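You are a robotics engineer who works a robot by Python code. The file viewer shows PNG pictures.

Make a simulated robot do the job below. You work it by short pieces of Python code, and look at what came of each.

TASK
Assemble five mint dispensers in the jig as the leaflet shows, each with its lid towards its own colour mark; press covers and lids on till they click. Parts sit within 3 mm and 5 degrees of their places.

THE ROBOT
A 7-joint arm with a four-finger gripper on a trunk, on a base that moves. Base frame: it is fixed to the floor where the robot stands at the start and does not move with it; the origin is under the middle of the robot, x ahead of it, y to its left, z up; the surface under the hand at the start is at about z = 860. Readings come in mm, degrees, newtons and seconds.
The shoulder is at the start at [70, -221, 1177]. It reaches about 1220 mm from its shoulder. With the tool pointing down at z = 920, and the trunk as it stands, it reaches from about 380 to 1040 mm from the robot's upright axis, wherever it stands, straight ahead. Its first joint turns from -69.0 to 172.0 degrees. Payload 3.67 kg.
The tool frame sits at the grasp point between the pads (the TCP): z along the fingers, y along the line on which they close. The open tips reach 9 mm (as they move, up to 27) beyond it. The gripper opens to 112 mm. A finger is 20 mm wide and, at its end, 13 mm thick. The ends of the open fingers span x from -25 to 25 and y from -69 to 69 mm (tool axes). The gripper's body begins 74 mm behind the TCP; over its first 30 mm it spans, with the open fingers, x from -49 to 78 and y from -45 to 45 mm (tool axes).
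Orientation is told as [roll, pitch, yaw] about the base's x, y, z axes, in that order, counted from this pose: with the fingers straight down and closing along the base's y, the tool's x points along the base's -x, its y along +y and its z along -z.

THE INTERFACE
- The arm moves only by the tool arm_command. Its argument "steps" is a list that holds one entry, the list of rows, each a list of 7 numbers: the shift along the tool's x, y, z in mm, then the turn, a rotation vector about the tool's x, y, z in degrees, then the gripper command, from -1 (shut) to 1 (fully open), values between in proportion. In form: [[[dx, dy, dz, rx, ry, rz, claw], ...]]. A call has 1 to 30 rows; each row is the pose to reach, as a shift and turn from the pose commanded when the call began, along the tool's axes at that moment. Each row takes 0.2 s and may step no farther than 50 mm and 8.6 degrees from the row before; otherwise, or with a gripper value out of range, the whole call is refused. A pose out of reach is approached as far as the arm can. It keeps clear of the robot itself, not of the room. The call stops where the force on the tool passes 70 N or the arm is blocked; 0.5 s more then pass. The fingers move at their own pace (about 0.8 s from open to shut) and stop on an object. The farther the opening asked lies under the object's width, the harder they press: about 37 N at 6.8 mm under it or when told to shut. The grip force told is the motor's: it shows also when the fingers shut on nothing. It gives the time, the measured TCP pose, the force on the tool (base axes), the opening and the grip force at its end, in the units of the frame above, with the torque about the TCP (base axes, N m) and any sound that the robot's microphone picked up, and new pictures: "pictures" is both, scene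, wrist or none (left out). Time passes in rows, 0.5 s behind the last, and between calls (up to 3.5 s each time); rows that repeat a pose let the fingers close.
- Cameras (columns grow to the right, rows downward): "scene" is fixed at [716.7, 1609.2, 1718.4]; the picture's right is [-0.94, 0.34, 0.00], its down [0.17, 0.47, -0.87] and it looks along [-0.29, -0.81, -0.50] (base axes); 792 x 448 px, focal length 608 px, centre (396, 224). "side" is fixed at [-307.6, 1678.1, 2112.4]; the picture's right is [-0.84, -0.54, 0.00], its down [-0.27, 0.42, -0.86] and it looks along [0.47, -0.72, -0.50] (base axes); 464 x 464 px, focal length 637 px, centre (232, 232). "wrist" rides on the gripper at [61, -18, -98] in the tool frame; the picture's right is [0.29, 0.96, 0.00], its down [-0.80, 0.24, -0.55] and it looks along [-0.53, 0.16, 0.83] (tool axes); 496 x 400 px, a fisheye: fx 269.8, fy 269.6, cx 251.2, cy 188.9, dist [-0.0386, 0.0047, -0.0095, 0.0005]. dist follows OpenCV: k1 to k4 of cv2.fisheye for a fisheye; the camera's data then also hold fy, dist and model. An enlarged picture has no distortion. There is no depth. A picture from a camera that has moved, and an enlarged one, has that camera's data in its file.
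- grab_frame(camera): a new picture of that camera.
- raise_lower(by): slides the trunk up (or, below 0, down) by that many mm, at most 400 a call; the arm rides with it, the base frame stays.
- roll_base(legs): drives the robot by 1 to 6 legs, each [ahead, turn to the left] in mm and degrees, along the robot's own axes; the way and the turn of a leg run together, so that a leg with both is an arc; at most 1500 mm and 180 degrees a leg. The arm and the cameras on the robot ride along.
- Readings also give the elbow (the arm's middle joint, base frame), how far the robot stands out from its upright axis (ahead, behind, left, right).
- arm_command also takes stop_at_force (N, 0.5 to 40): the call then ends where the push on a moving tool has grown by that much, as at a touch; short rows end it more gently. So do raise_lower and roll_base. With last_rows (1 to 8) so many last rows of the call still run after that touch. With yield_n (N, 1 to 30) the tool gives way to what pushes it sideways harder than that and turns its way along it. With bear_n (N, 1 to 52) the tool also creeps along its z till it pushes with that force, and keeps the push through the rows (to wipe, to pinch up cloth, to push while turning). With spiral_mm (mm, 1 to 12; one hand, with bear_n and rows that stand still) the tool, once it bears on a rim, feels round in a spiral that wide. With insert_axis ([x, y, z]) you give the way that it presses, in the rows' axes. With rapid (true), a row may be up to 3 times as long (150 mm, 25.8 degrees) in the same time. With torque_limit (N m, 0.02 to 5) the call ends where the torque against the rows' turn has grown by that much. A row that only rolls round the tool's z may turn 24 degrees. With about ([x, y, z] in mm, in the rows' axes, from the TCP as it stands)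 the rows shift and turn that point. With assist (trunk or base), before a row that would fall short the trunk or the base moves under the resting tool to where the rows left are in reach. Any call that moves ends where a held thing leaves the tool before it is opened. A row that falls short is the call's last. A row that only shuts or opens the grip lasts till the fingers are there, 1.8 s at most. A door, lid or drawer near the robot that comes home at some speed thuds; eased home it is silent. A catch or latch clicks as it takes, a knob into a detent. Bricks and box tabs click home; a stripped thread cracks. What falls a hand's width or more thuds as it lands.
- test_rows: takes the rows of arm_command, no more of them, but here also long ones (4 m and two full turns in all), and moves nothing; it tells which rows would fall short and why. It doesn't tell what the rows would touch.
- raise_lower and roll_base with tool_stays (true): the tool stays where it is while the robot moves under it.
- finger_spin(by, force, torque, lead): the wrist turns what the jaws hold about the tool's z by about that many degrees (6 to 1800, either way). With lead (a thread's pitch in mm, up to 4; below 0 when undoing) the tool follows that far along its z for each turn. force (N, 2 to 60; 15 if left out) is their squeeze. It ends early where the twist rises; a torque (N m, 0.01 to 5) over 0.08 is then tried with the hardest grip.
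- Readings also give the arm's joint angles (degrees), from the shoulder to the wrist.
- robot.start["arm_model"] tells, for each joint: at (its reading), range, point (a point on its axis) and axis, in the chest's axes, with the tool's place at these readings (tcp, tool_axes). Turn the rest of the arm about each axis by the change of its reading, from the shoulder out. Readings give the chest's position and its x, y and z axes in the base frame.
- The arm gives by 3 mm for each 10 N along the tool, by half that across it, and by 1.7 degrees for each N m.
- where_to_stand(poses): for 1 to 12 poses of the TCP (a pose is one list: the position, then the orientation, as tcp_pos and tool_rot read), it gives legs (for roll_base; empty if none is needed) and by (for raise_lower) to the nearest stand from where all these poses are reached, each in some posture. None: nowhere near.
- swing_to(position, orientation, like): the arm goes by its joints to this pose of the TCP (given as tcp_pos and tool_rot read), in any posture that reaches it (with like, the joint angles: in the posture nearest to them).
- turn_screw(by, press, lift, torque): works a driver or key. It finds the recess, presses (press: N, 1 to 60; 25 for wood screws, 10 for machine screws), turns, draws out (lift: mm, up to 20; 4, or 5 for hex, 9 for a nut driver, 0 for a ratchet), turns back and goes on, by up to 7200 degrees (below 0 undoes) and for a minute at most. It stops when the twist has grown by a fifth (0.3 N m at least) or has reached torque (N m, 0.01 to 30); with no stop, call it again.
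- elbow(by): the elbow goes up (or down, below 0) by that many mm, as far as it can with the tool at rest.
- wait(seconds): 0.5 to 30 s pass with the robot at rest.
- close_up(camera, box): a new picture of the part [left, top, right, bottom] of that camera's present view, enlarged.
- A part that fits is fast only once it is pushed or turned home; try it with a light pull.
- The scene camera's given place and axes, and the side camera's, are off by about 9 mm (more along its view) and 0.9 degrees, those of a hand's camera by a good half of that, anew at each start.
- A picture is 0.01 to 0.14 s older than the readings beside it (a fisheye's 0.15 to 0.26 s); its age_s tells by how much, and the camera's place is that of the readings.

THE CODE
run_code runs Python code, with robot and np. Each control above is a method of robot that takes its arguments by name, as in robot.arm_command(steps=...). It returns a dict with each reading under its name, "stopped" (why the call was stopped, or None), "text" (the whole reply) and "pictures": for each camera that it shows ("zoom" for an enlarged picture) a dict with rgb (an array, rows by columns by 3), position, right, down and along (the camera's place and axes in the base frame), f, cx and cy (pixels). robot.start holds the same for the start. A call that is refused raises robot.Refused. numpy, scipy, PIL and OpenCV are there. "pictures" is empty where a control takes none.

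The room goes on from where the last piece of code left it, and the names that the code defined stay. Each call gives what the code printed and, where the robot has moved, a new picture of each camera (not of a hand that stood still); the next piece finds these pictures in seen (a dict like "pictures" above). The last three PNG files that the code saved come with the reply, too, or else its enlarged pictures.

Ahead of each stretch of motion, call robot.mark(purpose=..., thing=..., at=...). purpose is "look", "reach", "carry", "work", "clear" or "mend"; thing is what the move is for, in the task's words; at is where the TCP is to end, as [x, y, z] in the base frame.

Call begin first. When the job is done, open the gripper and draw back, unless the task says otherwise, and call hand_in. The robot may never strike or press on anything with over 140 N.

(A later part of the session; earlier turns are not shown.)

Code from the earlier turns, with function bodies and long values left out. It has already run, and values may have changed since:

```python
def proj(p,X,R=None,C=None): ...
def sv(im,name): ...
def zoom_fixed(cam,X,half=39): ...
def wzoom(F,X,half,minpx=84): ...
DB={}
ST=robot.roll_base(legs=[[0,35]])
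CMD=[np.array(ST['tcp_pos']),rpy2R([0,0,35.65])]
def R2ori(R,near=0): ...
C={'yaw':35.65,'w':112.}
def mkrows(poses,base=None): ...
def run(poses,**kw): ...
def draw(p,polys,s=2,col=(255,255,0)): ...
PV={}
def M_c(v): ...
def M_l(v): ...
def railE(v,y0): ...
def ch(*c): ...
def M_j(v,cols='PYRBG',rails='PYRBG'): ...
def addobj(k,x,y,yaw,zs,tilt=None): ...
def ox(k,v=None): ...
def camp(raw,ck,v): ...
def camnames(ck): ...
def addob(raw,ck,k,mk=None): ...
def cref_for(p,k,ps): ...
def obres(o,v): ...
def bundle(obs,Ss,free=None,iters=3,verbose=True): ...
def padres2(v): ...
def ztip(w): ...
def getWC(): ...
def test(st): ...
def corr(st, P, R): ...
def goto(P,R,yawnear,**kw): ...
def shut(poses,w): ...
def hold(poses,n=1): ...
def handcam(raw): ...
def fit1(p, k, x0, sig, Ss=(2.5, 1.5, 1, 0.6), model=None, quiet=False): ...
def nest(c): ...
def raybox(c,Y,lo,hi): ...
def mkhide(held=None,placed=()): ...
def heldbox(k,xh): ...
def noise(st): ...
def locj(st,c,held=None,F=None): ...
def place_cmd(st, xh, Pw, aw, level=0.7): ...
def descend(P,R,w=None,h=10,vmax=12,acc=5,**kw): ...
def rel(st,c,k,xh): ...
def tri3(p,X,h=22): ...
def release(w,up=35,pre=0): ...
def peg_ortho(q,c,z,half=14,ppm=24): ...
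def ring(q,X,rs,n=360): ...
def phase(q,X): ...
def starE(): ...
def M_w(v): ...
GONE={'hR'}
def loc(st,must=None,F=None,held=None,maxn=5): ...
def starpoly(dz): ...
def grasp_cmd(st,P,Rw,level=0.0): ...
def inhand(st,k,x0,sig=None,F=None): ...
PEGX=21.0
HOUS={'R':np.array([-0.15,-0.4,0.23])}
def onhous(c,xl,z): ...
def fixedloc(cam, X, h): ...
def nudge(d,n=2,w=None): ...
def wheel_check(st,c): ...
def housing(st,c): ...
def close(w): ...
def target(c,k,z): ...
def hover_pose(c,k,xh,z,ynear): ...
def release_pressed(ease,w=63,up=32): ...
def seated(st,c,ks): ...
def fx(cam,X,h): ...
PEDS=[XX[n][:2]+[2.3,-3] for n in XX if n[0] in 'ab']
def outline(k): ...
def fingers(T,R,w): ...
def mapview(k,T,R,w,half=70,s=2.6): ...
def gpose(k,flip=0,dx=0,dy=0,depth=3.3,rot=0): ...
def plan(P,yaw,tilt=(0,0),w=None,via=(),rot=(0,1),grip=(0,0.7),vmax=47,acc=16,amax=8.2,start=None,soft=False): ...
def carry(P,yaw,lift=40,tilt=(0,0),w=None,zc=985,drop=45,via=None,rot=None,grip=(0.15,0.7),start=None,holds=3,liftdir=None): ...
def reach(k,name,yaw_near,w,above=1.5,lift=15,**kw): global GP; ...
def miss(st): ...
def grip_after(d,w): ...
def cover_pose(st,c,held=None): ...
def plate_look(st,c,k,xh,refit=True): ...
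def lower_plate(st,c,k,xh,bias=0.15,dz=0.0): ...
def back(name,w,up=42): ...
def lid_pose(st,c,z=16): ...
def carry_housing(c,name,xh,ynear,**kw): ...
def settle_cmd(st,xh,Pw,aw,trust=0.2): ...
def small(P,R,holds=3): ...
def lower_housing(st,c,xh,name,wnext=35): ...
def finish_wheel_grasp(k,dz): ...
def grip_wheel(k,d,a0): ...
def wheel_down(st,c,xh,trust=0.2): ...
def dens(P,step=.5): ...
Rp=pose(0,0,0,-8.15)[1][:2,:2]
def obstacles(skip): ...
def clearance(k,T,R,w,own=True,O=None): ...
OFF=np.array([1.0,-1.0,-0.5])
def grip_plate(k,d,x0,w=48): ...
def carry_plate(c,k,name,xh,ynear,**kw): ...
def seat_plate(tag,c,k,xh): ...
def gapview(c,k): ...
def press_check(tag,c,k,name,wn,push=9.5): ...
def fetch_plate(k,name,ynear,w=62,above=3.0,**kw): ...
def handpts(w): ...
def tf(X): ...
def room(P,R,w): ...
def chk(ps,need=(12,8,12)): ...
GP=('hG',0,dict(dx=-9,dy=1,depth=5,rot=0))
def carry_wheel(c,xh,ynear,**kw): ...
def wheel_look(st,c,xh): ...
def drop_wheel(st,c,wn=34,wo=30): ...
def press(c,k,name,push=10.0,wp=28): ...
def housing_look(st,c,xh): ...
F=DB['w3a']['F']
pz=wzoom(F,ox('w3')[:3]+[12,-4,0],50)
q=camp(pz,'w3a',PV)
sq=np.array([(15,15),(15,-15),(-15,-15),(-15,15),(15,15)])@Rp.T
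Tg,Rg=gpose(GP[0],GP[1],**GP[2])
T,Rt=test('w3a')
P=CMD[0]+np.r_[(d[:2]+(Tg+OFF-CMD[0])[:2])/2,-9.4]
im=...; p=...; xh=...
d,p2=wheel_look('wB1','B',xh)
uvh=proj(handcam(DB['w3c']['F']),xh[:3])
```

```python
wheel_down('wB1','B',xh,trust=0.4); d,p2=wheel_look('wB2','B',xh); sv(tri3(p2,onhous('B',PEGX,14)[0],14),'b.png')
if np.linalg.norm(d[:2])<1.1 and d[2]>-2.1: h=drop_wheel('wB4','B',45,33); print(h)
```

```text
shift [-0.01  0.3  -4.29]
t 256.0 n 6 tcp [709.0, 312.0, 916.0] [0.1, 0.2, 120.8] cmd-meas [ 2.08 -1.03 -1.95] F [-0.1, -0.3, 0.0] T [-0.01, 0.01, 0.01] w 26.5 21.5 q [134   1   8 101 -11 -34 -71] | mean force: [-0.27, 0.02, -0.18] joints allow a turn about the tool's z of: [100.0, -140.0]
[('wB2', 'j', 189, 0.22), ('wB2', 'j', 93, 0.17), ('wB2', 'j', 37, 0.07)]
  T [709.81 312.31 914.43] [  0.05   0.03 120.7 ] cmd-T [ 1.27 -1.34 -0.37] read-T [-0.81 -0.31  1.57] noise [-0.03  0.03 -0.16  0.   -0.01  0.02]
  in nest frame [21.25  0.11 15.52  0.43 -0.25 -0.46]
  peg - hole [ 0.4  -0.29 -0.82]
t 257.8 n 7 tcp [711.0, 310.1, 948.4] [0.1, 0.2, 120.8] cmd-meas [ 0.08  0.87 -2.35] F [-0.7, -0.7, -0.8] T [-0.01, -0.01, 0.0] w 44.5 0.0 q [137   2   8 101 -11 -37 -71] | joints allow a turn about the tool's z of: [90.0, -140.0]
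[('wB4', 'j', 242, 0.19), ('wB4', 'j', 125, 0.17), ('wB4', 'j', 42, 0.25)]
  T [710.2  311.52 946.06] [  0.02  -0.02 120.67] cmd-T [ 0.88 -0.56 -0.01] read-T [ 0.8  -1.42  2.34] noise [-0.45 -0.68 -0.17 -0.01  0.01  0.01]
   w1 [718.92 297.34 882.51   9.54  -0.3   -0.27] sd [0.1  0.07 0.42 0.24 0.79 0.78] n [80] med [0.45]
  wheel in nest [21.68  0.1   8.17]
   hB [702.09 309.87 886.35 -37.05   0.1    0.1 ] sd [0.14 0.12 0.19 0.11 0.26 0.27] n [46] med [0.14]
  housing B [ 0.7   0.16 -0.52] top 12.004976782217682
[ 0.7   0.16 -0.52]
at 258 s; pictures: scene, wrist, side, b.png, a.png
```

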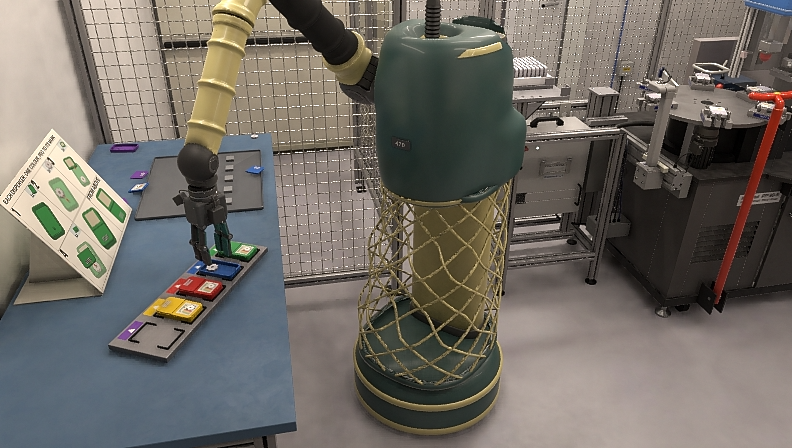

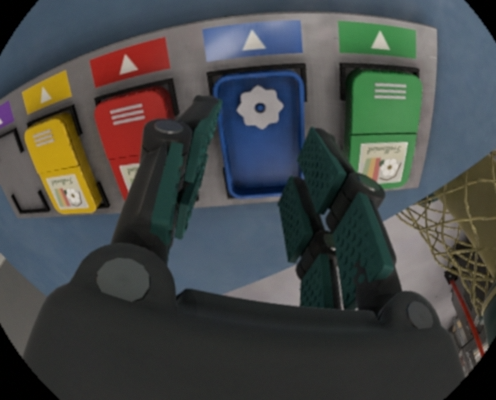

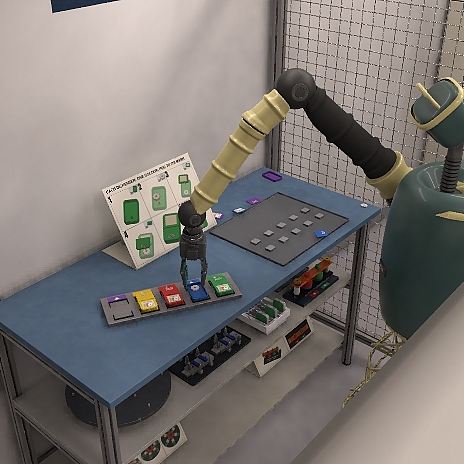

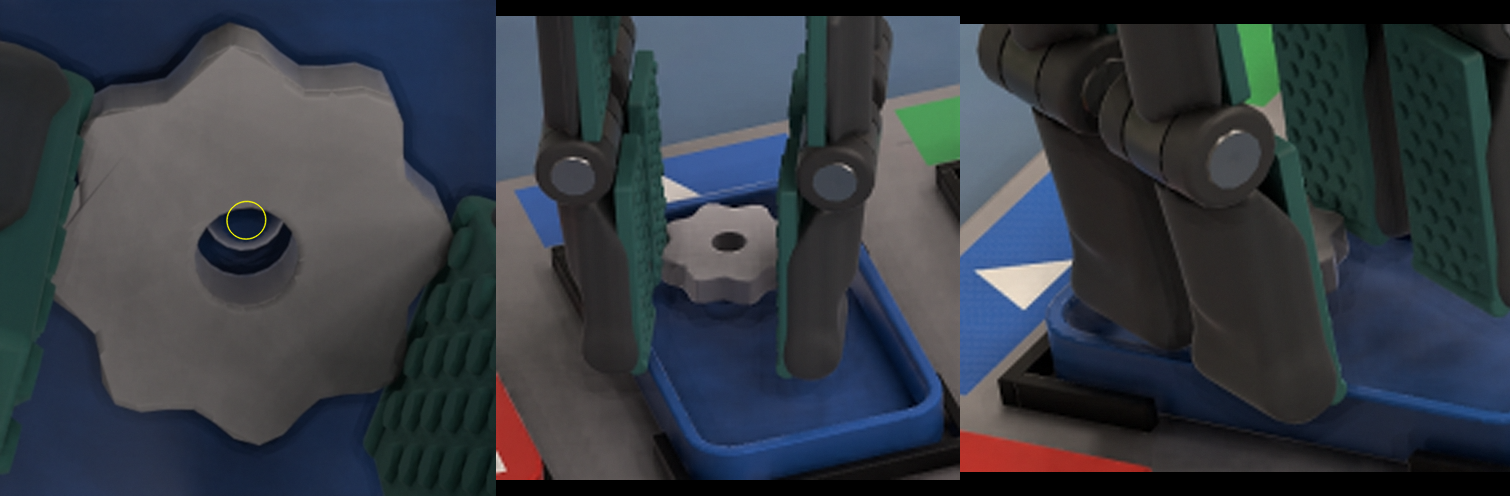

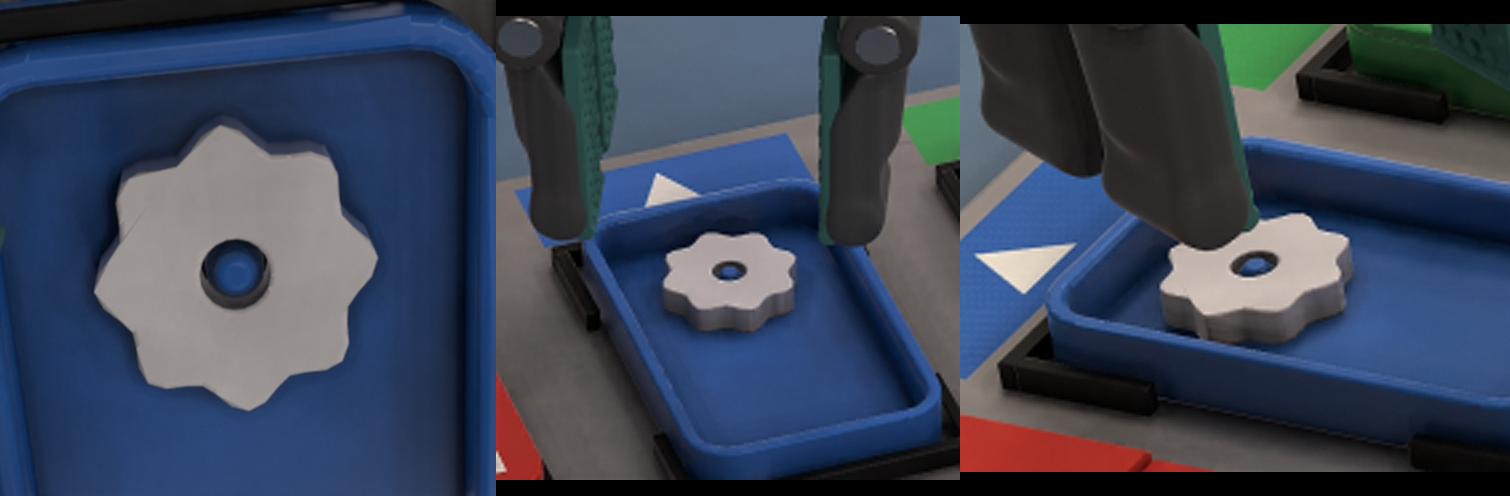

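```python
HOUS['B']=(HOUS['B']+h)/2
ims=[]
for dx,dy,dep in((0,0,3),(0,0,2.5),(3,0,3)):
    T,R=gpose('cB',1,depth=dep,dx=dx,dy=dy); ims.append(mapview('cB',T,R,60)); print(dx,dy,T,R2ori(R,90),clearance('cB',T,R,60),[f[:,2].min().round(1) for f in fingers(T,R,60)],room(T,R,60))
sv(np.hstack(ims),'b.png')
a=zoom_fixed('side',ox('cB')[:3],14); b=zoom_fixed('scene',ox('cB')[:3],14); sv(np.hstack([a['rgb'][:448],b['rgb']]),'a.png')
```

```text
0 0 [ 896.62 -251.6   893.25] (np.float64(59.74840319440497), array([ 2.28, 14.69])) {'cB': 3.0} [np.float64(876.8), np.float64(874.0), np.float64(859.4), np.float64(856.6)] [ 85.73 117.83 372.44]
0 0 [ 896.75 -251.62  893.73] (np.float64(59.74840319440497), array([ 2.28, 14.69])) {'cB': 3.0} [np.float64(877.3), np.float64(874.5), np.float64(859.9), np.float64(857.1)] [ 85.78 117.7  372.44]
3 0 [ 898.09 -249.    892.97] (np.float64(59.74840319440497), array([ 2.28, 14.69])) {'cB': 3.0} [np.float64(876.5), np.float64(873.7), np.float64(859.1), np.float64(856.3)] [ 82.75 116.73 375.22]
at 258 s; pictures: b.png, a.png
```

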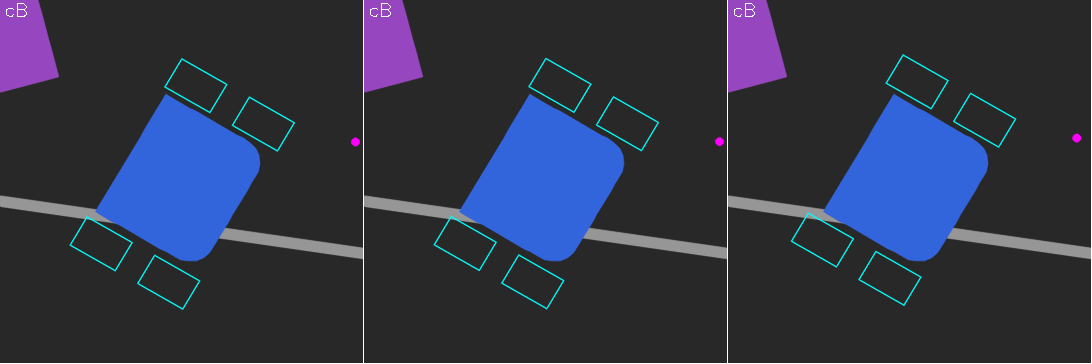

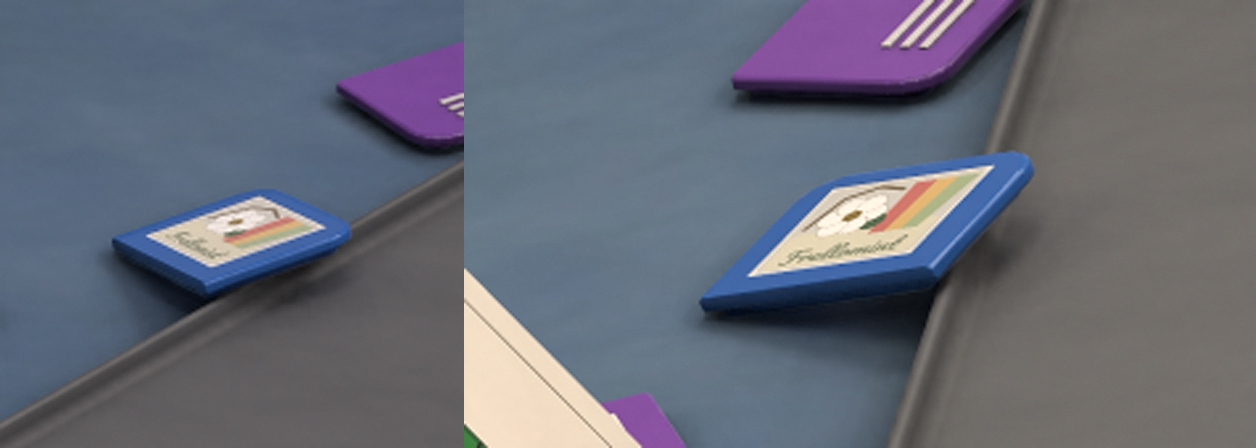

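```python
T,R=gpose('cB',1,depth=2.7,dx=-14.5); print(clearance('cB',T,R,60),[f[:,2].min().round(1) for f in fingers(T,R,60)],room(T,R,60))
reach('cB','blue cover',60,61,above=4.0,depth=2.7,dx=-14.5); d,p=miss('cBa'); sv(tri3(p,ox('cB')[:3],15),'a.png')
Tg,Rg=gpose(GP[0],GP[1],**GP[2]); print([f[:,2].min().round(1) for f in fingers(Tg,Rg,60)],ox('cB'))
```

```text
{'cB': 3.0} [np.float64(878.5), np.float64(875.7), np.float64(861.0), np.float64(858.2)] [100.19 123.03 359.  ]
grasp [ 889.57 -264.16  894.9 ] 59.74840319440497 [ 2.28 14.69]
  room: leaflet, wall, fence [ 40.04 112.77 358.92] rows 22
t 262.3 n 22 tcp [889.6, -264.6, 899.2] [13.9, 5.6, 60.7] cmd-meas [ 1.98 -0.72 -0.93] F [0.3, 0.0, -1.2] T [0.0, 0.02, 0.0] w 60.7 0.0 q [139  37 -29  87  -6 -55 -66] | mean force: [0.45, 0.03, -0.04] joints allow a turn about the tool's z of: [280.0, -140.0]
[('cBa', 'cB', 112, 0.65)]
  T [ 890.52 -264.21  897.93] [14.14  5.48 60.56] cmd-T [ 1.05 -1.11  0.33] read-T [-0.92 -0.39  1.27] noise [-0.11  0.01 -0.42  0.02 -0.    0.  ] sd [0.18 0.15 0.18]
  miss (hand axes) [-0.14  0.11 -3.17] rot [-0.27 -0.13 -0.17]
   cB [ 890.9  -250.85  871.59 -120.34    1.76   14.59] sd [0.04 0.11 0.19 0.15 0.28 0.28] n [112] med [0.67]
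  free fit - map [ 0.03 -0.14  0.28 -0.05 -0.5  -0.08]
[np.float64(878.5), np.float64(875.6), np.float64(861.1), np.float64(858.2)] [ 890.87 -250.71  871.31 -120.29    2.26   14.68]
at 262 s; pictures: scene, wrist, side, a.png
```

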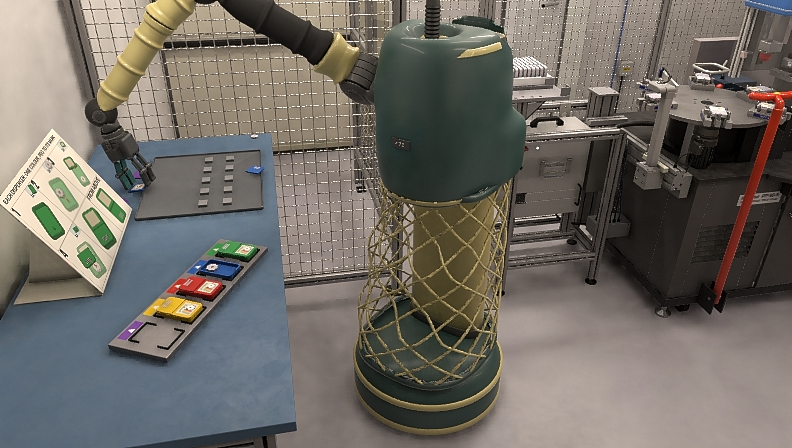

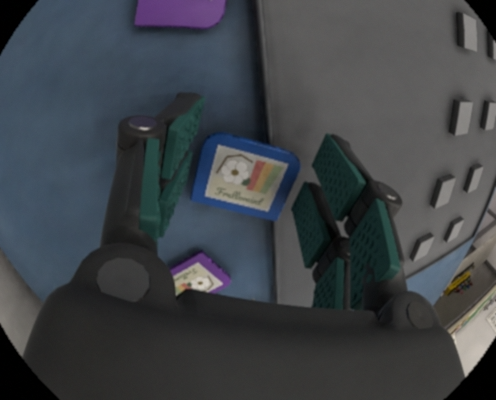

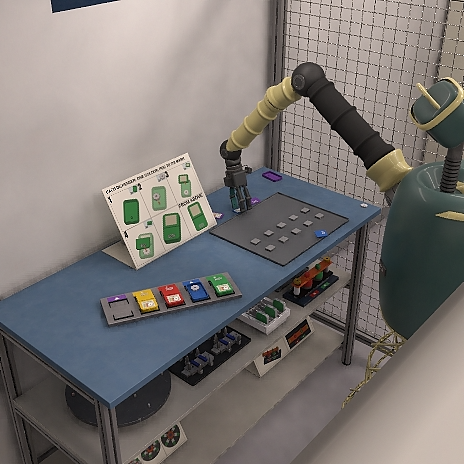

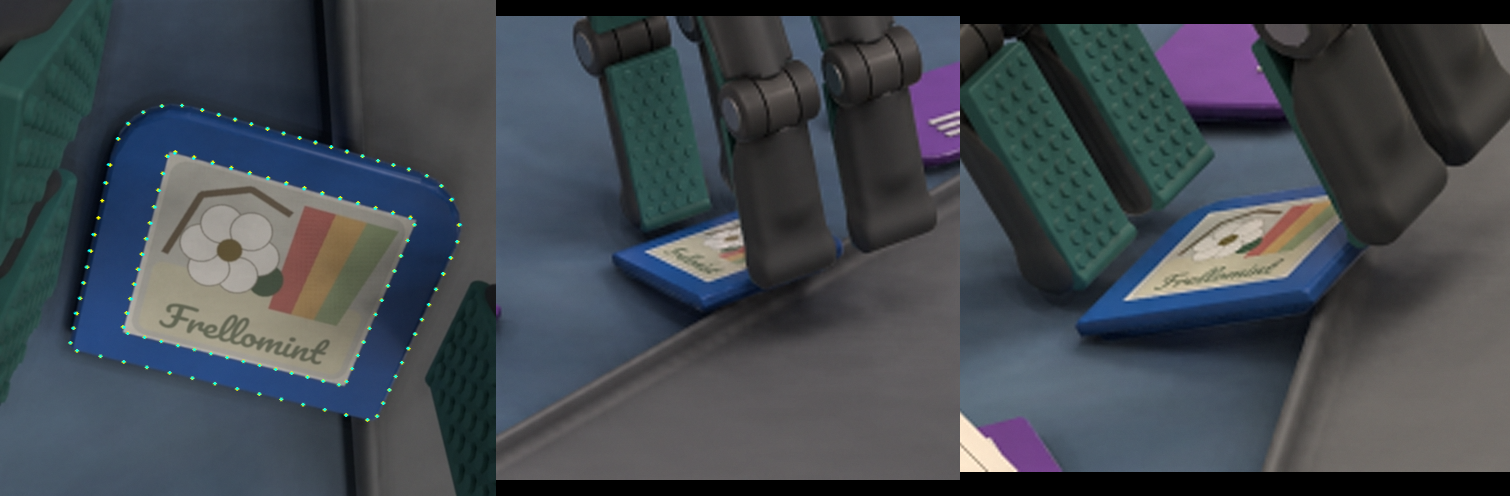

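```python
up=-Rg[:,2]; dd=(d+(Tg+OFF-CMD[0]))/2; print(dd)
P=CMD[0]+dd; run([(CMD[0]+dd*.4,CMD[1],60.5,C['yaw']),(CMD[0]+dd*.8,CMD[1],60.5,C['yaw'])]+[(P,CMD[1],60.5,C['yaw'])]*3); d,p=miss('cBb'); dz=d@up; print(dz)
if abs(dz)<0.9 and np.linalg.norm(d)<2.5 and abs(ST['force'][2])<4.5:
    xh=grip_plate('cB',[0,0,0],[14.5,0,-23,180,0,0]); print(xh)
else: sv(tri3(p,ox('cB')[:3],15),'a.png')
```

```text
[-0.99  0.12 -3.45]
t 263.4 n 5 tcp [890.6, -264.4, 896.1] [13.9, 5.6, 60.7] cmd-meas [-0.01 -0.81 -1.28] F [1.0, 0.0, -0.1] T [-0.02, 0.03, 0.02] w 60.7 0.1 q [138  37 -29  88  -6 -54 -66] | mean force: [-0.27, 0.1, 0.47] joints allow a turn about the tool's z of: [280.0, -140.0]
[('cBb', 'cB', 111, 0.48)]
  T [ 889.64 -264.47  894.65] [14.04  5.37 60.53] cmd-T [ 0.95 -0.74  0.17] read-T [0.96 0.07 1.45] noise [ 0.24 -1.63 -1.03 -0.03  0.   -0.  ] sd [0.17 0.15 0.17]
  miss (hand axes) [0.21 0.29 0.22] rot [-0.19 -0.01 -0.18]
   cB [ 890.87 -250.77  871.47 -120.39    1.89   14.42] sd [0.04 0.11 0.19 0.15 0.27 0.26] n [110] med [0.57]
  free fit - map [-0.   -0.07  0.16 -0.09 -0.36 -0.25]
0.21555065954402147
t 264.3 n 1 tcp [890.8, -264.8, 896.2] [14.1, 5.4, 60.6] cmd-meas [-0.21 -0.41 -1.38] F [-0.7, 1.1, 1.1] T [0.01, -0.01, 0.01] w 54.0 25.2 q [138  37 -29  87  -6 -55 -66] | mean force: [-0.02, 0.01, 0.46] joints allow a turn about the tool's z of: [280.0, -140.0]
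   cB [ 15.06  -0.04 -22.73 180.    -1.12  -0.17] sd [0.13 0.05 0.23 0.18 0.32 0.25] n [93] med [0.31]
[ 15.06  -0.04 -22.73 180.    -1.12  -0.17]
at 264 s; pictures: scene, wrist, side, a.png
```

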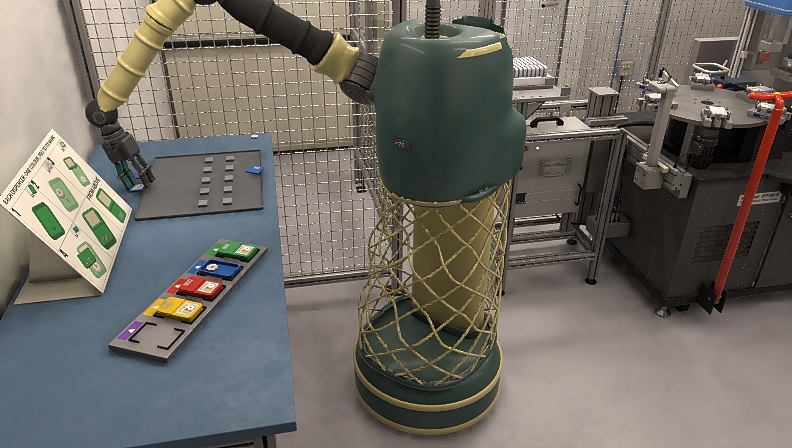

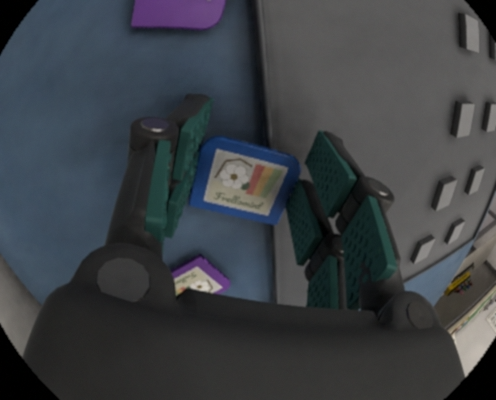

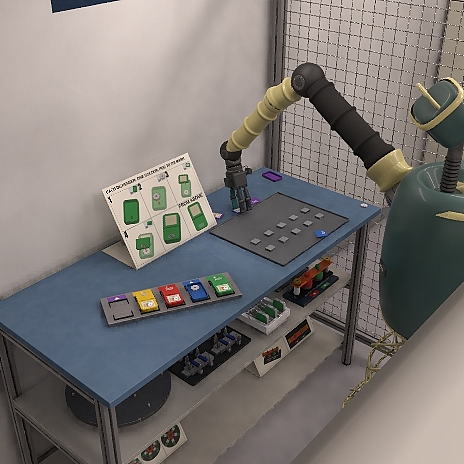

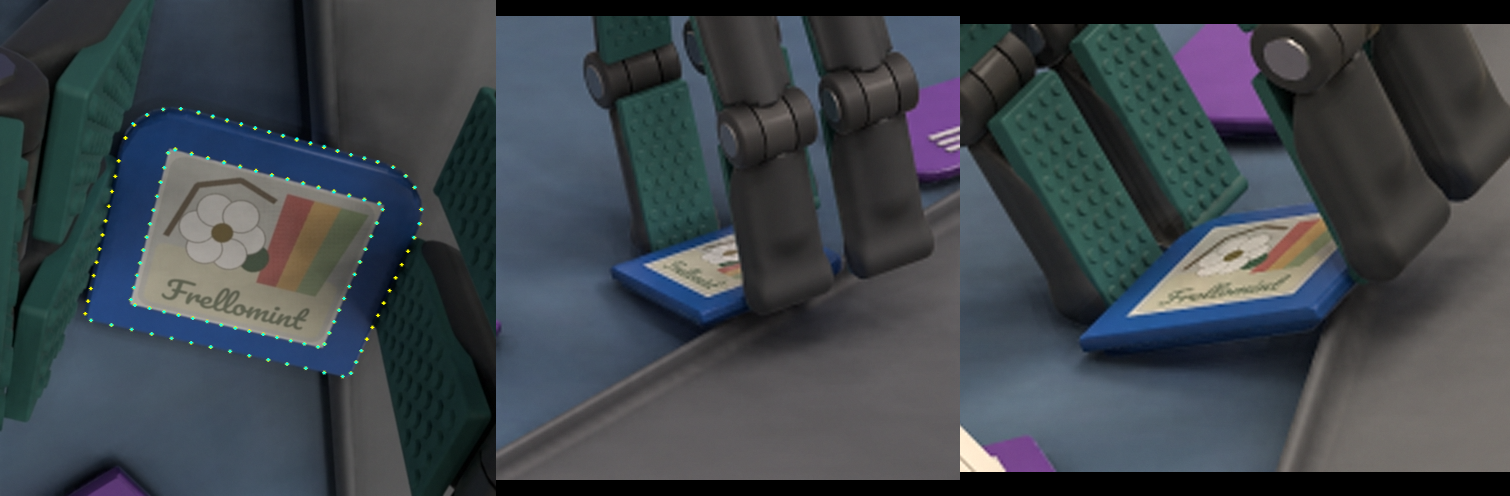

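```python
carry_plate('B','cB','blue cover',xh,-36.5,via=[[760,-30,985]])
x2,p2=plate_look('cB0','B','cB',xh); print(x2-xh); sv(tri3(p2,target('B','cB',18)[0],14),'a.png')
```

```text
room: leaflet, wall, fence [ 83.72 123.   358.96] rows 23
t 268.9 n 23 tcp [672.1, 329.4, 919.8] [0.1, 0.1, -37.1] cmd-meas [ 2.23  1.07 -1.33] F [0.1, 0.4, -0.5] T [0.03, 0.04, 0.0] w 54.0 21.8 q [137 -14  -1 104  19 -34  66] | mean force: [-0.2, -0.53, 0.15] joints allow a turn about the tool's z of: [10.0, -300.0]
   cB [ 15.24  -0.01 -22.79 179.99  -1.3   -0.07] sd [0.11 0.05 0.19 0.15 0.27 0.22] n [86] med [0.32]
[('cB0', 'j', 129, 0.27), ('cB0', 'j', 75, 0.11)]
  T [670.94 330.25 919.69] [  0.21   0.01 -37.14] cmd-T [ 3.38  0.22 -1.22] read-T [ 1.16 -0.85  0.11] noise [-0.55  0.74 -0.06 -0.02 -0.01  0.04]
  in nest frame [-21.23  -2.1   22.55   1.09   0.06 179.38]
  part - seat [-0.8  -2.35  7.25] yaw -0.1269436128259258
[ 0.18  0.04 -0.07 -0.   -0.17  0.1 ]
at 269 s; pictures: scene, wrist, side, a.png
```

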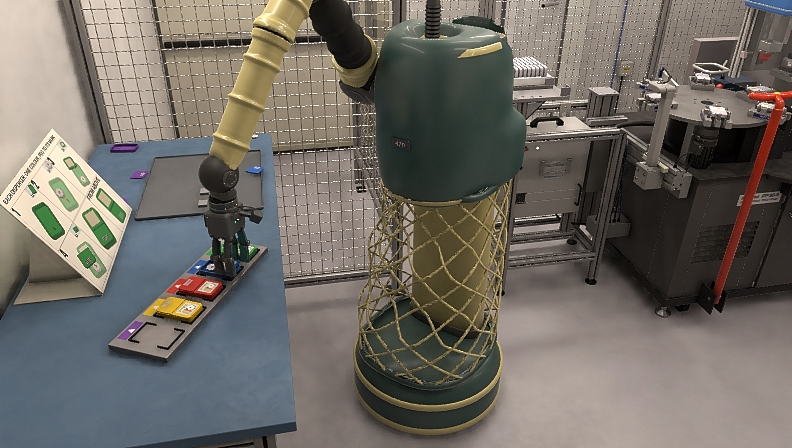

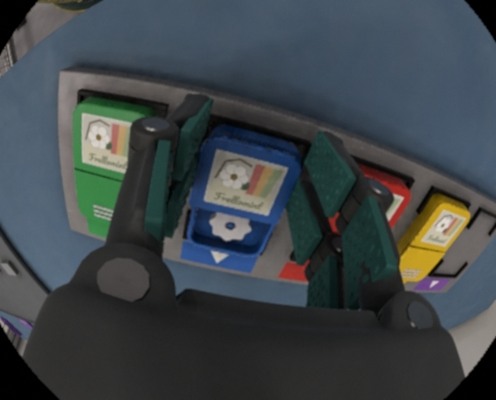

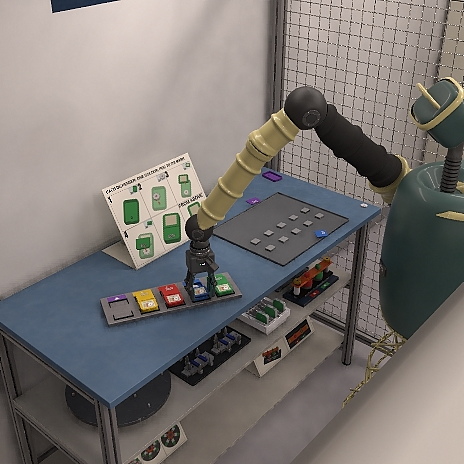

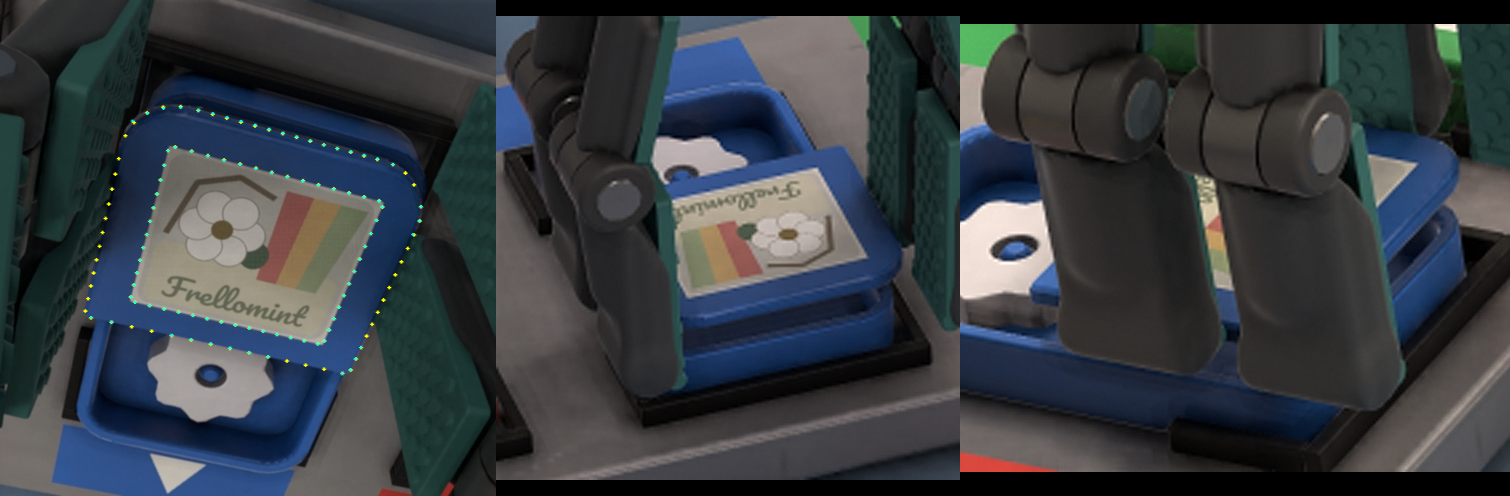

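```python
xh=(xh+x2)/2
xh,e=seat_plate('cB','B','cB',xh)
```

```text
cB [ 15.25   0.   -22.81 179.98  -1.32  -0.07] sd [0.11 0.05 0.19 0.15 0.27 0.21] n [86] med [0.32]
[('cB1', 'j', 129, 0.28), ('cB1', 'j', 75, 0.12)]
  T [670.94 330.24 919.7 ] [  0.21   0.01 -37.14] cmd-T [ 3.39  0.23 -1.23] read-T [ 1.16 -0.84  0.1 ] noise [-0.56  0.74 -0.06 -0.02 -0.01  0.05]
  in nest frame [-21.22  -2.1   22.54   1.11   0.07 179.38]
  part - seat [-0.79 -2.35  7.24] yaw -0.13330155095368923
t 270.2 n 6 tcp [672.4, 330.9, 917.6] [0.1, 0.0, -37.1] cmd-meas [ 2.64  0.12 -1.64] F [0.2, 0.5, 0.0] T [0.0, 0.0, 0.0] w 54.0 22.0 q [136 -14  -1 103  19 -34  66] | mean force: [-0.02, -0.24, 0.16] joints allow a turn about the tool's z of: [10.0, -300.0]
   cB [ 15.23   0.   -22.79 179.94  -1.39  -0.12] sd [0.11 0.05 0.19 0.15 0.28 0.22] n [83] med [0.31]
[('cB2', 'j', 128, 0.31), ('cB2', 'j', 72, 0.13)]
  T [673.53 331.62 916.4 ] [  0.2   -0.03 -37.14] cmd-T [ 1.52 -0.6  -0.44] read-T [-1.13 -0.72  1.2 ] noise [-1.52  0.36  0.4  -0.08  0.01  0.06]
  in nest frame [-19.99   0.53  19.28   1.06   0.13 179.38]
  part - seat [0.44 0.28 3.98] yaw -0.13116105677613632
  shift [-0.54  0.01 -3.98]
t 271.7 n 7 tcp [672.7, 332.0, 914.7] [0.1, 0.0, -37.1] cmd-meas [ 1.81 -0.97 -2.72] F [0.1, -1.3, 1.3] T [-0.02, -0.04, 0.03] w 54.0 22.5 q [136 -13   0 103  18 -33  67] | mean force: [0.02, -0.04, 1.17] joints allow a turn about the tool's z of: [10.0, -300.0]
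   cB [ 15.31   0.01 -22.84 179.93  -1.36  -0.05] sd [0.11 0.04 0.19 0.15 0.28 0.21] n [80] med [0.2]
[('cB3', 'j', 112, 0.27), ('cB3', 'j', 61, 0.15)]
  T [672.78 332.01 913.53] [  0.26  -0.06 -37.12] cmd-T [ 1.72 -0.99 -1.56] read-T [-0.08 -0.01  1.17] noise [-0.96  0.09  0.69 -0.01 -0.06 -0.01]
  in nest frame [-20.81   0.43  16.42   1.01   0.15 179.4 ]
  part - seat [-0.38  0.18  1.12] yaw -0.1112816136573258
  in nest frame [-20.81   0.43  16.42   1.01   0.15 179.4 ]
at 272 s; pictures: scene, wrist, side, a.png
```

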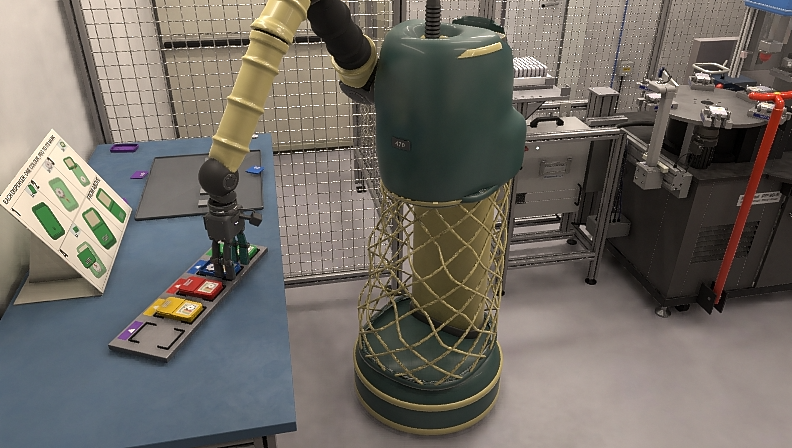

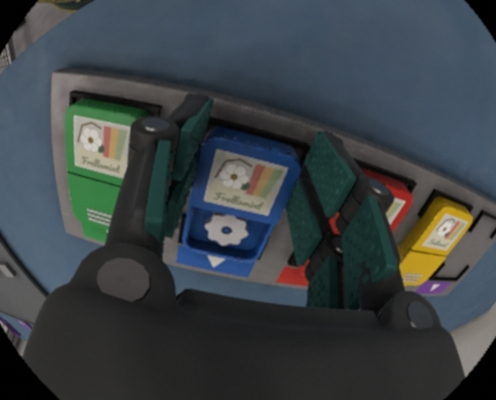

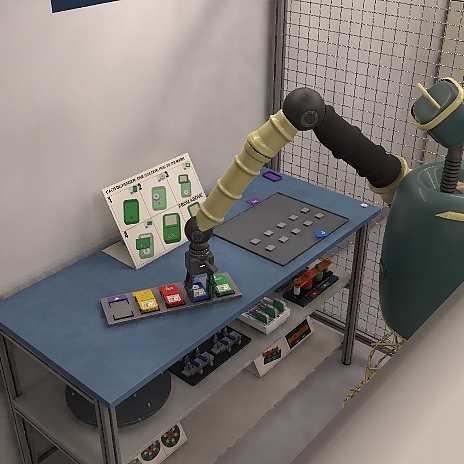

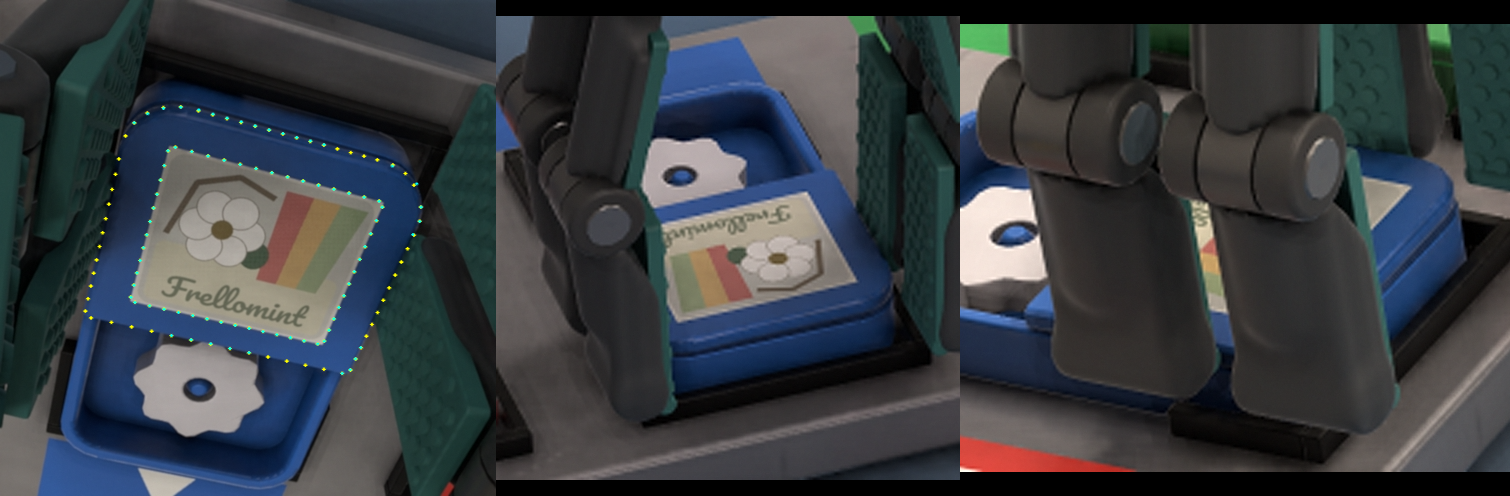

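```python
heard=press_check('cB','B','cB','blue cover',60,push=9.5); print(heard)
for flip,dx in((0,4.8),(1,-4.8)):
    T,R=gpose('lB',flip,depth=3,dx=dx); print(T,R2ori(R,-30),clearance('lB',T,R,61),[f[:,2].min().round(1) for f in fingers(T,R,61)])
T,R=gpose('lB',0,depth=3,dx=4.8); a=zoom_fixed('side',ox('lB')[:3],14); b=zoom_fixed('scene',ox('lB')[:3],16); sv(np.hstack([a['rgb'][:448],b['rgb'][:,150:650],mapview('lB',T,R,61,s=3.2)]),'b.png')
```

```text
t 275.9 n 14 tcp [684.1, 323.4, 917.4] [0.0, 0.0, -36.6] cmd-meas [  2.08  -1.88 -10.31] F [-1.8, -1.5, 21.3] T [-0.2, 0.12, 0.07] w 27.9 0.1 q [136 -12  -1 103  17 -34  66] | mean force: [-1.97, -0.48, 21.92] joints allow a turn about the tool's z of: [20.0, -300.0] heard: snap
[('cB4', 'j', 129, 0.34), ('cB4', 'j', 77, 0.18)]
  T [684.4  323.11 917.04] [  0.16  -0.25 -36.64] cmd-T [ 1.78 -1.58 -9.94] read-T [-0.3   0.29  0.36] noise [-0.2   0.5   0.12 -0.05 -0.04  0.09]
  tcp above jig 42.69334224351576
t 277.2 n 6 tcp [684.0, 321.9, 950.6] [-0.1, 0.0, -36.6] cmd-meas [ 2.18 -0.38 -1.51] F [-0.4, 0.4, 0.3] T [-0.02, 0.02, -0.01] w 60.3 0.2 q [139 -13  -1 103  17 -37  66] | joints allow a turn about the tool's z of: [10.0, -300.0]
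[('cB5', 'j', 167, 0.26), ('cB5', 'j', 121, 0.15)]
  T [684.05 322.64 949.16] [  0.    -0.18 -36.62] cmd-T [ 2.13 -1.12 -0.07] read-T [-0.05 -0.74  1.44] noise [-0.4  -0.04 -1.83 -0.06  0.06  0.02]
   cB [684.82 322.89 889.76 143.33  -0.03  -0.03] sd [0.06 0.04 0.16 0.12 0.18 0.18] n [52] med [0.04]
  housing by cover [ 0.17  0.28 -0.13]
True
[ 530.58 -264.94  895.23] (np.float64(-141.30640294514853), array([1.27, 8.5 ])) {'lB': 3.5} [np.float64(863.5), np.float64(866.5), np.float64(871.6), np.float64(874.6)]
[ 530.58 -264.94  895.23] (np.float64(38.693597054851466), array([1.27, 8.5 ])) {'lB': 3.5} [np.float64(874.6), np.float64(871.6), np.float64(866.5), np.float64(863.5)]
at 277 s; pictures: scene, wrist, side, a.png, b.png
```

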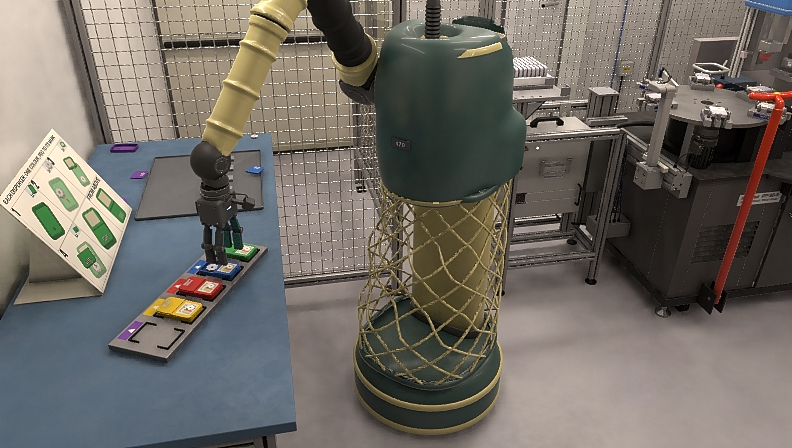

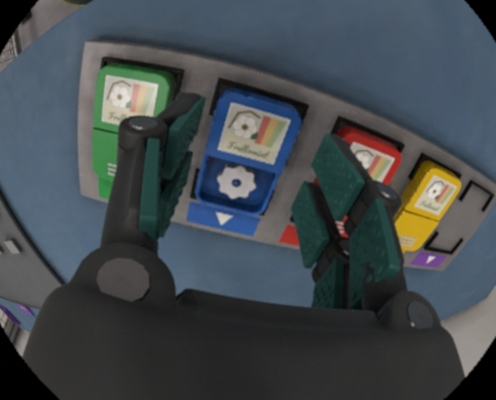

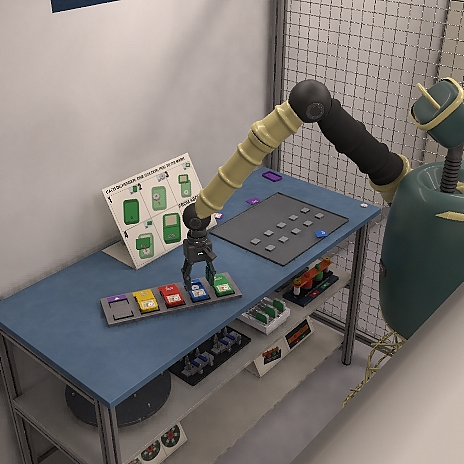

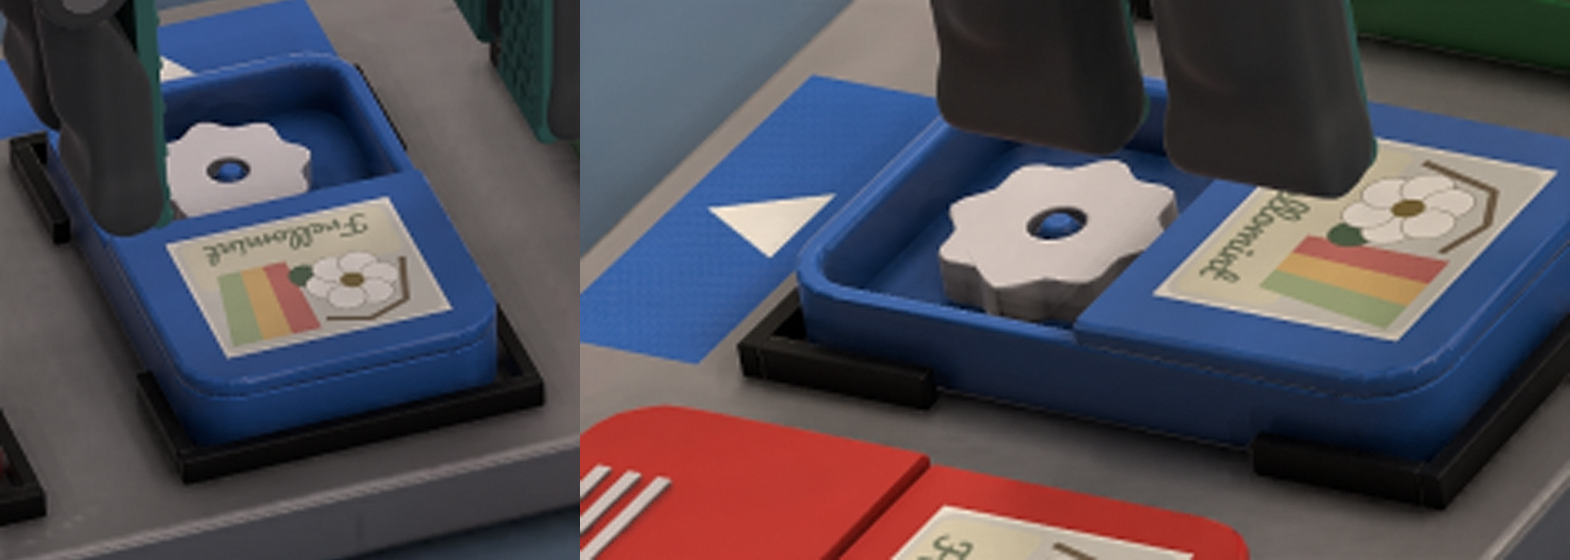

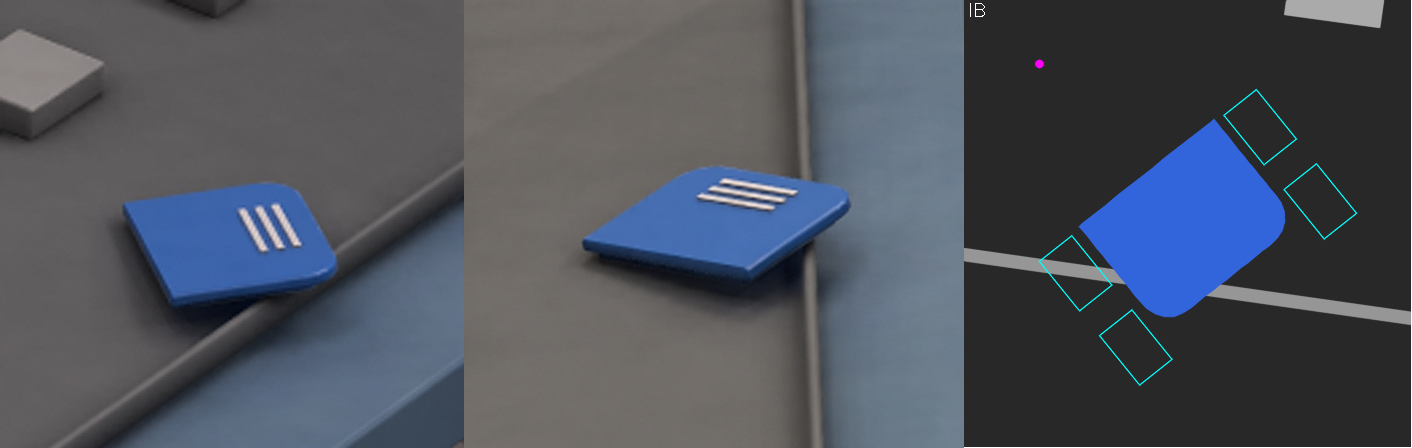

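```python
T,R=gpose('lB',0,depth=3,dx=4.8); y,t=R2ori(R,-140)
ps=carry(T-R[:,2]*3+OFF,y,lift=15,tilt=t,w=61); print(len(ps)); print(robot.test_rows(steps=[mkrows(ps[:30])])['text'])
print(np.array([np.r_[p_[0],p_[3]] for p_ in ps]).round(1))
T2,R2=gpose('lB',0,depth=3,dx=4.8,rot=-12); ps2=carry(T-R[:,2]*3+OFF,y-12,lift=15,tilt=t,w=61); print(robot.test_rows(steps=[mkrows(ps2[:30])])['text'])
```

```text
22
every row is in reach
[[ 685.2  313.9  957.   -37.2]
 [ 682.1  289.4  964.3  -41.8]
 [ 677.1  250.1  970.3  -48.8]
 [ 671.5  205.7  974.4  -56.8]
 [ 665.7  161.3  977.3  -64.7]
 [ 658.4  117.   978.9  -72.6]
 [ 649.4   73.   979.3  -80.6]
 [ 639.    29.4  978.6  -88.5]
 [ 627.2  -13.9  976.9  -96.4]
 [ 614.2  -56.8  974.2 -104.4]
 [ 600.1  -99.3  970.7 -112.3]
 [ 585.1 -141.4  966.4 -120.2]
 [ 570.1 -183.4  961.2 -128.2]
 [ 554.9 -225.1  954.6 -136.1]
 [ 540.9 -261.3  944.2 -141.3]
 [ 535.4 -266.5  920.2 -141.3]
 [ 533.2 -266.2  905.9 -141.3]
 [ 532.3 -266.   899.6 -141.3]
 [ 532.  -266.   897.7 -141.3]
 [ 532.  -266.   897.7 -141.3]
 [ 532.  -266.   897.7 -141.3]
 [ 532.  -266.   897.7 -141.3]]
every row is in reach
at 277 s; pictures: scene, wrist, side
```

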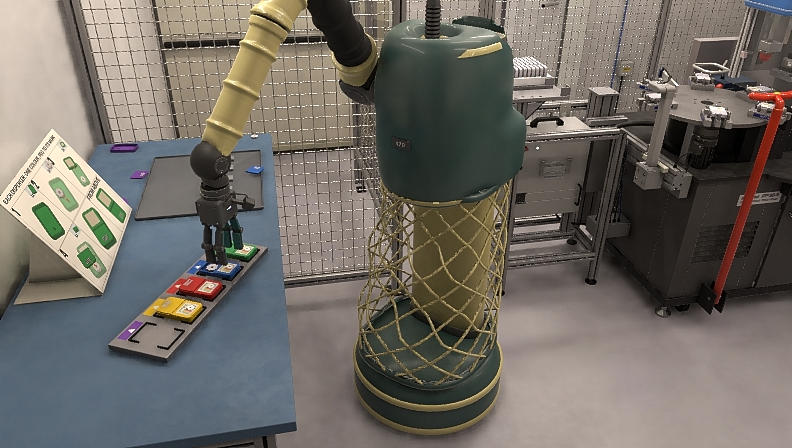

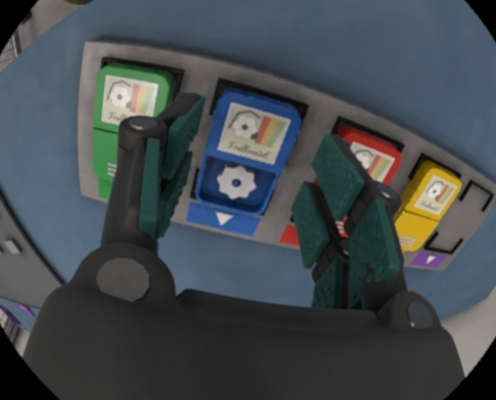

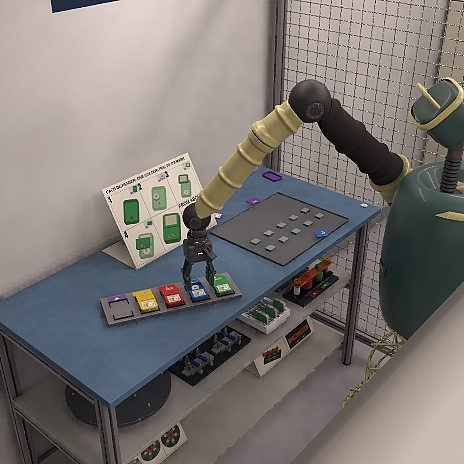

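```python
xh=fetch_plate('lB','blue lid',-141,w=61,dx=4.8,depth=2.9); print(xh)
```

```text
grasp [ 530.59 -264.94  895.33] -141.30640294514853 [1.27 8.5 ]
  room: leaflet, wall, fence [242.21 451.15 355.2 ] rows 22
t 281.7 n 22 tcp [529.6, -264.1, 898.9] [-6.3, -5.9, -141.2] cmd-meas [ 2.44 -1.91 -1.11] F [0.1, 0.3, 0.0] T [0.03, 0.0, -0.04] w 60.3 0.1 q [150  19 -51 141  39 -18  85] | mean force: [-0.44, 0.33, 0.25] joints allow a turn about the tool's z of: [120.0, -340.0]
[('lBa', 'lB', 108, 0.24)]
  T [ 529.79 -265.15  897.11] [  -6.18   -5.96 -141.17] cmd-T [ 2.25 -0.86  0.68] read-T [-0.19  1.05  1.79] noise [ 0.07 -1.81 -1.59 -0.02 -0.02  0.01] sd [0.17 0.17 0.16]
  miss (hand axes) [-0.94  0.51 -1.65] rot [-0.12  0.1   0.21]
   lB [ 530.95 -261.36  872.38 -141.23    1.06    8.37] sd [0.09 0.07 0.17 0.19 0.41 0.32] n [108] med [0.21]
  free fit - map [ 0.02  0.05  0.08  0.06 -0.2  -0.12]
t 282.8 n 5 tcp [530.4, -265.1, 897.0] [-6.3, -5.9, -141.2] cmd-meas [ 1.81 -0.75 -1.58] F [-0.3, -0.9, -0.1] T [0.04, -0.03, 0.04] w 60.3 0.1 q [149  20 -51 141  39 -17  85] | mean force: [0.05, 0.04, -0.12] joints allow a turn about the tool's z of: [120.0, -340.0]
[('lBb', 'lB', 108, 0.28)]
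  T [ 529.73 -265.32  895.44] [  -6.2    -6.05 -141.15] cmd-T [ 2.48 -0.53 -0.02] read-T [0.67 0.22 1.56] noise [-0.45 -1.59 -1.38 -0.01 -0.01  0.01] sd [0.16 0.16 0.16]
  miss (hand axes) [-0.93  0.22  0.01] rot [-0.09  0.18  0.2 ]
   lB [ 530.94 -261.37  872.35 -141.27    1.09    8.54] sd [0.09 0.07 0.17 0.19 0.41 0.31] n [108] med [0.23]
  free fit - map [ 0.02  0.04  0.05  0.03 -0.15  0.03]
t 283.7 n 1 tcp [529.9, -265.3, 897.5] [-6.3, -5.9, -141.2] cmd-meas [ 2.31 -0.55 -2.08] F [-0.5, 0.3, 0.2] T [0.01, -0.01, 0.01] w 53.9 29.2 q [150  20 -51 141  39 -17  85] | mean force: [0.24, -0.1, 0.0] joints allow a turn about the tool's z of: [120.0, -340.0]
   lB [ -5.1   -0.02 -23.08   0.51  -0.45  -1.26] sd [0.14 0.1  0.36 0.24 0.52 0.57] n [85] med [0.36]
[ -5.1   -0.02 -23.08   0.51  -0.45  -1.26]
at 284 s; pictures: scene, wrist, side, a.png
```

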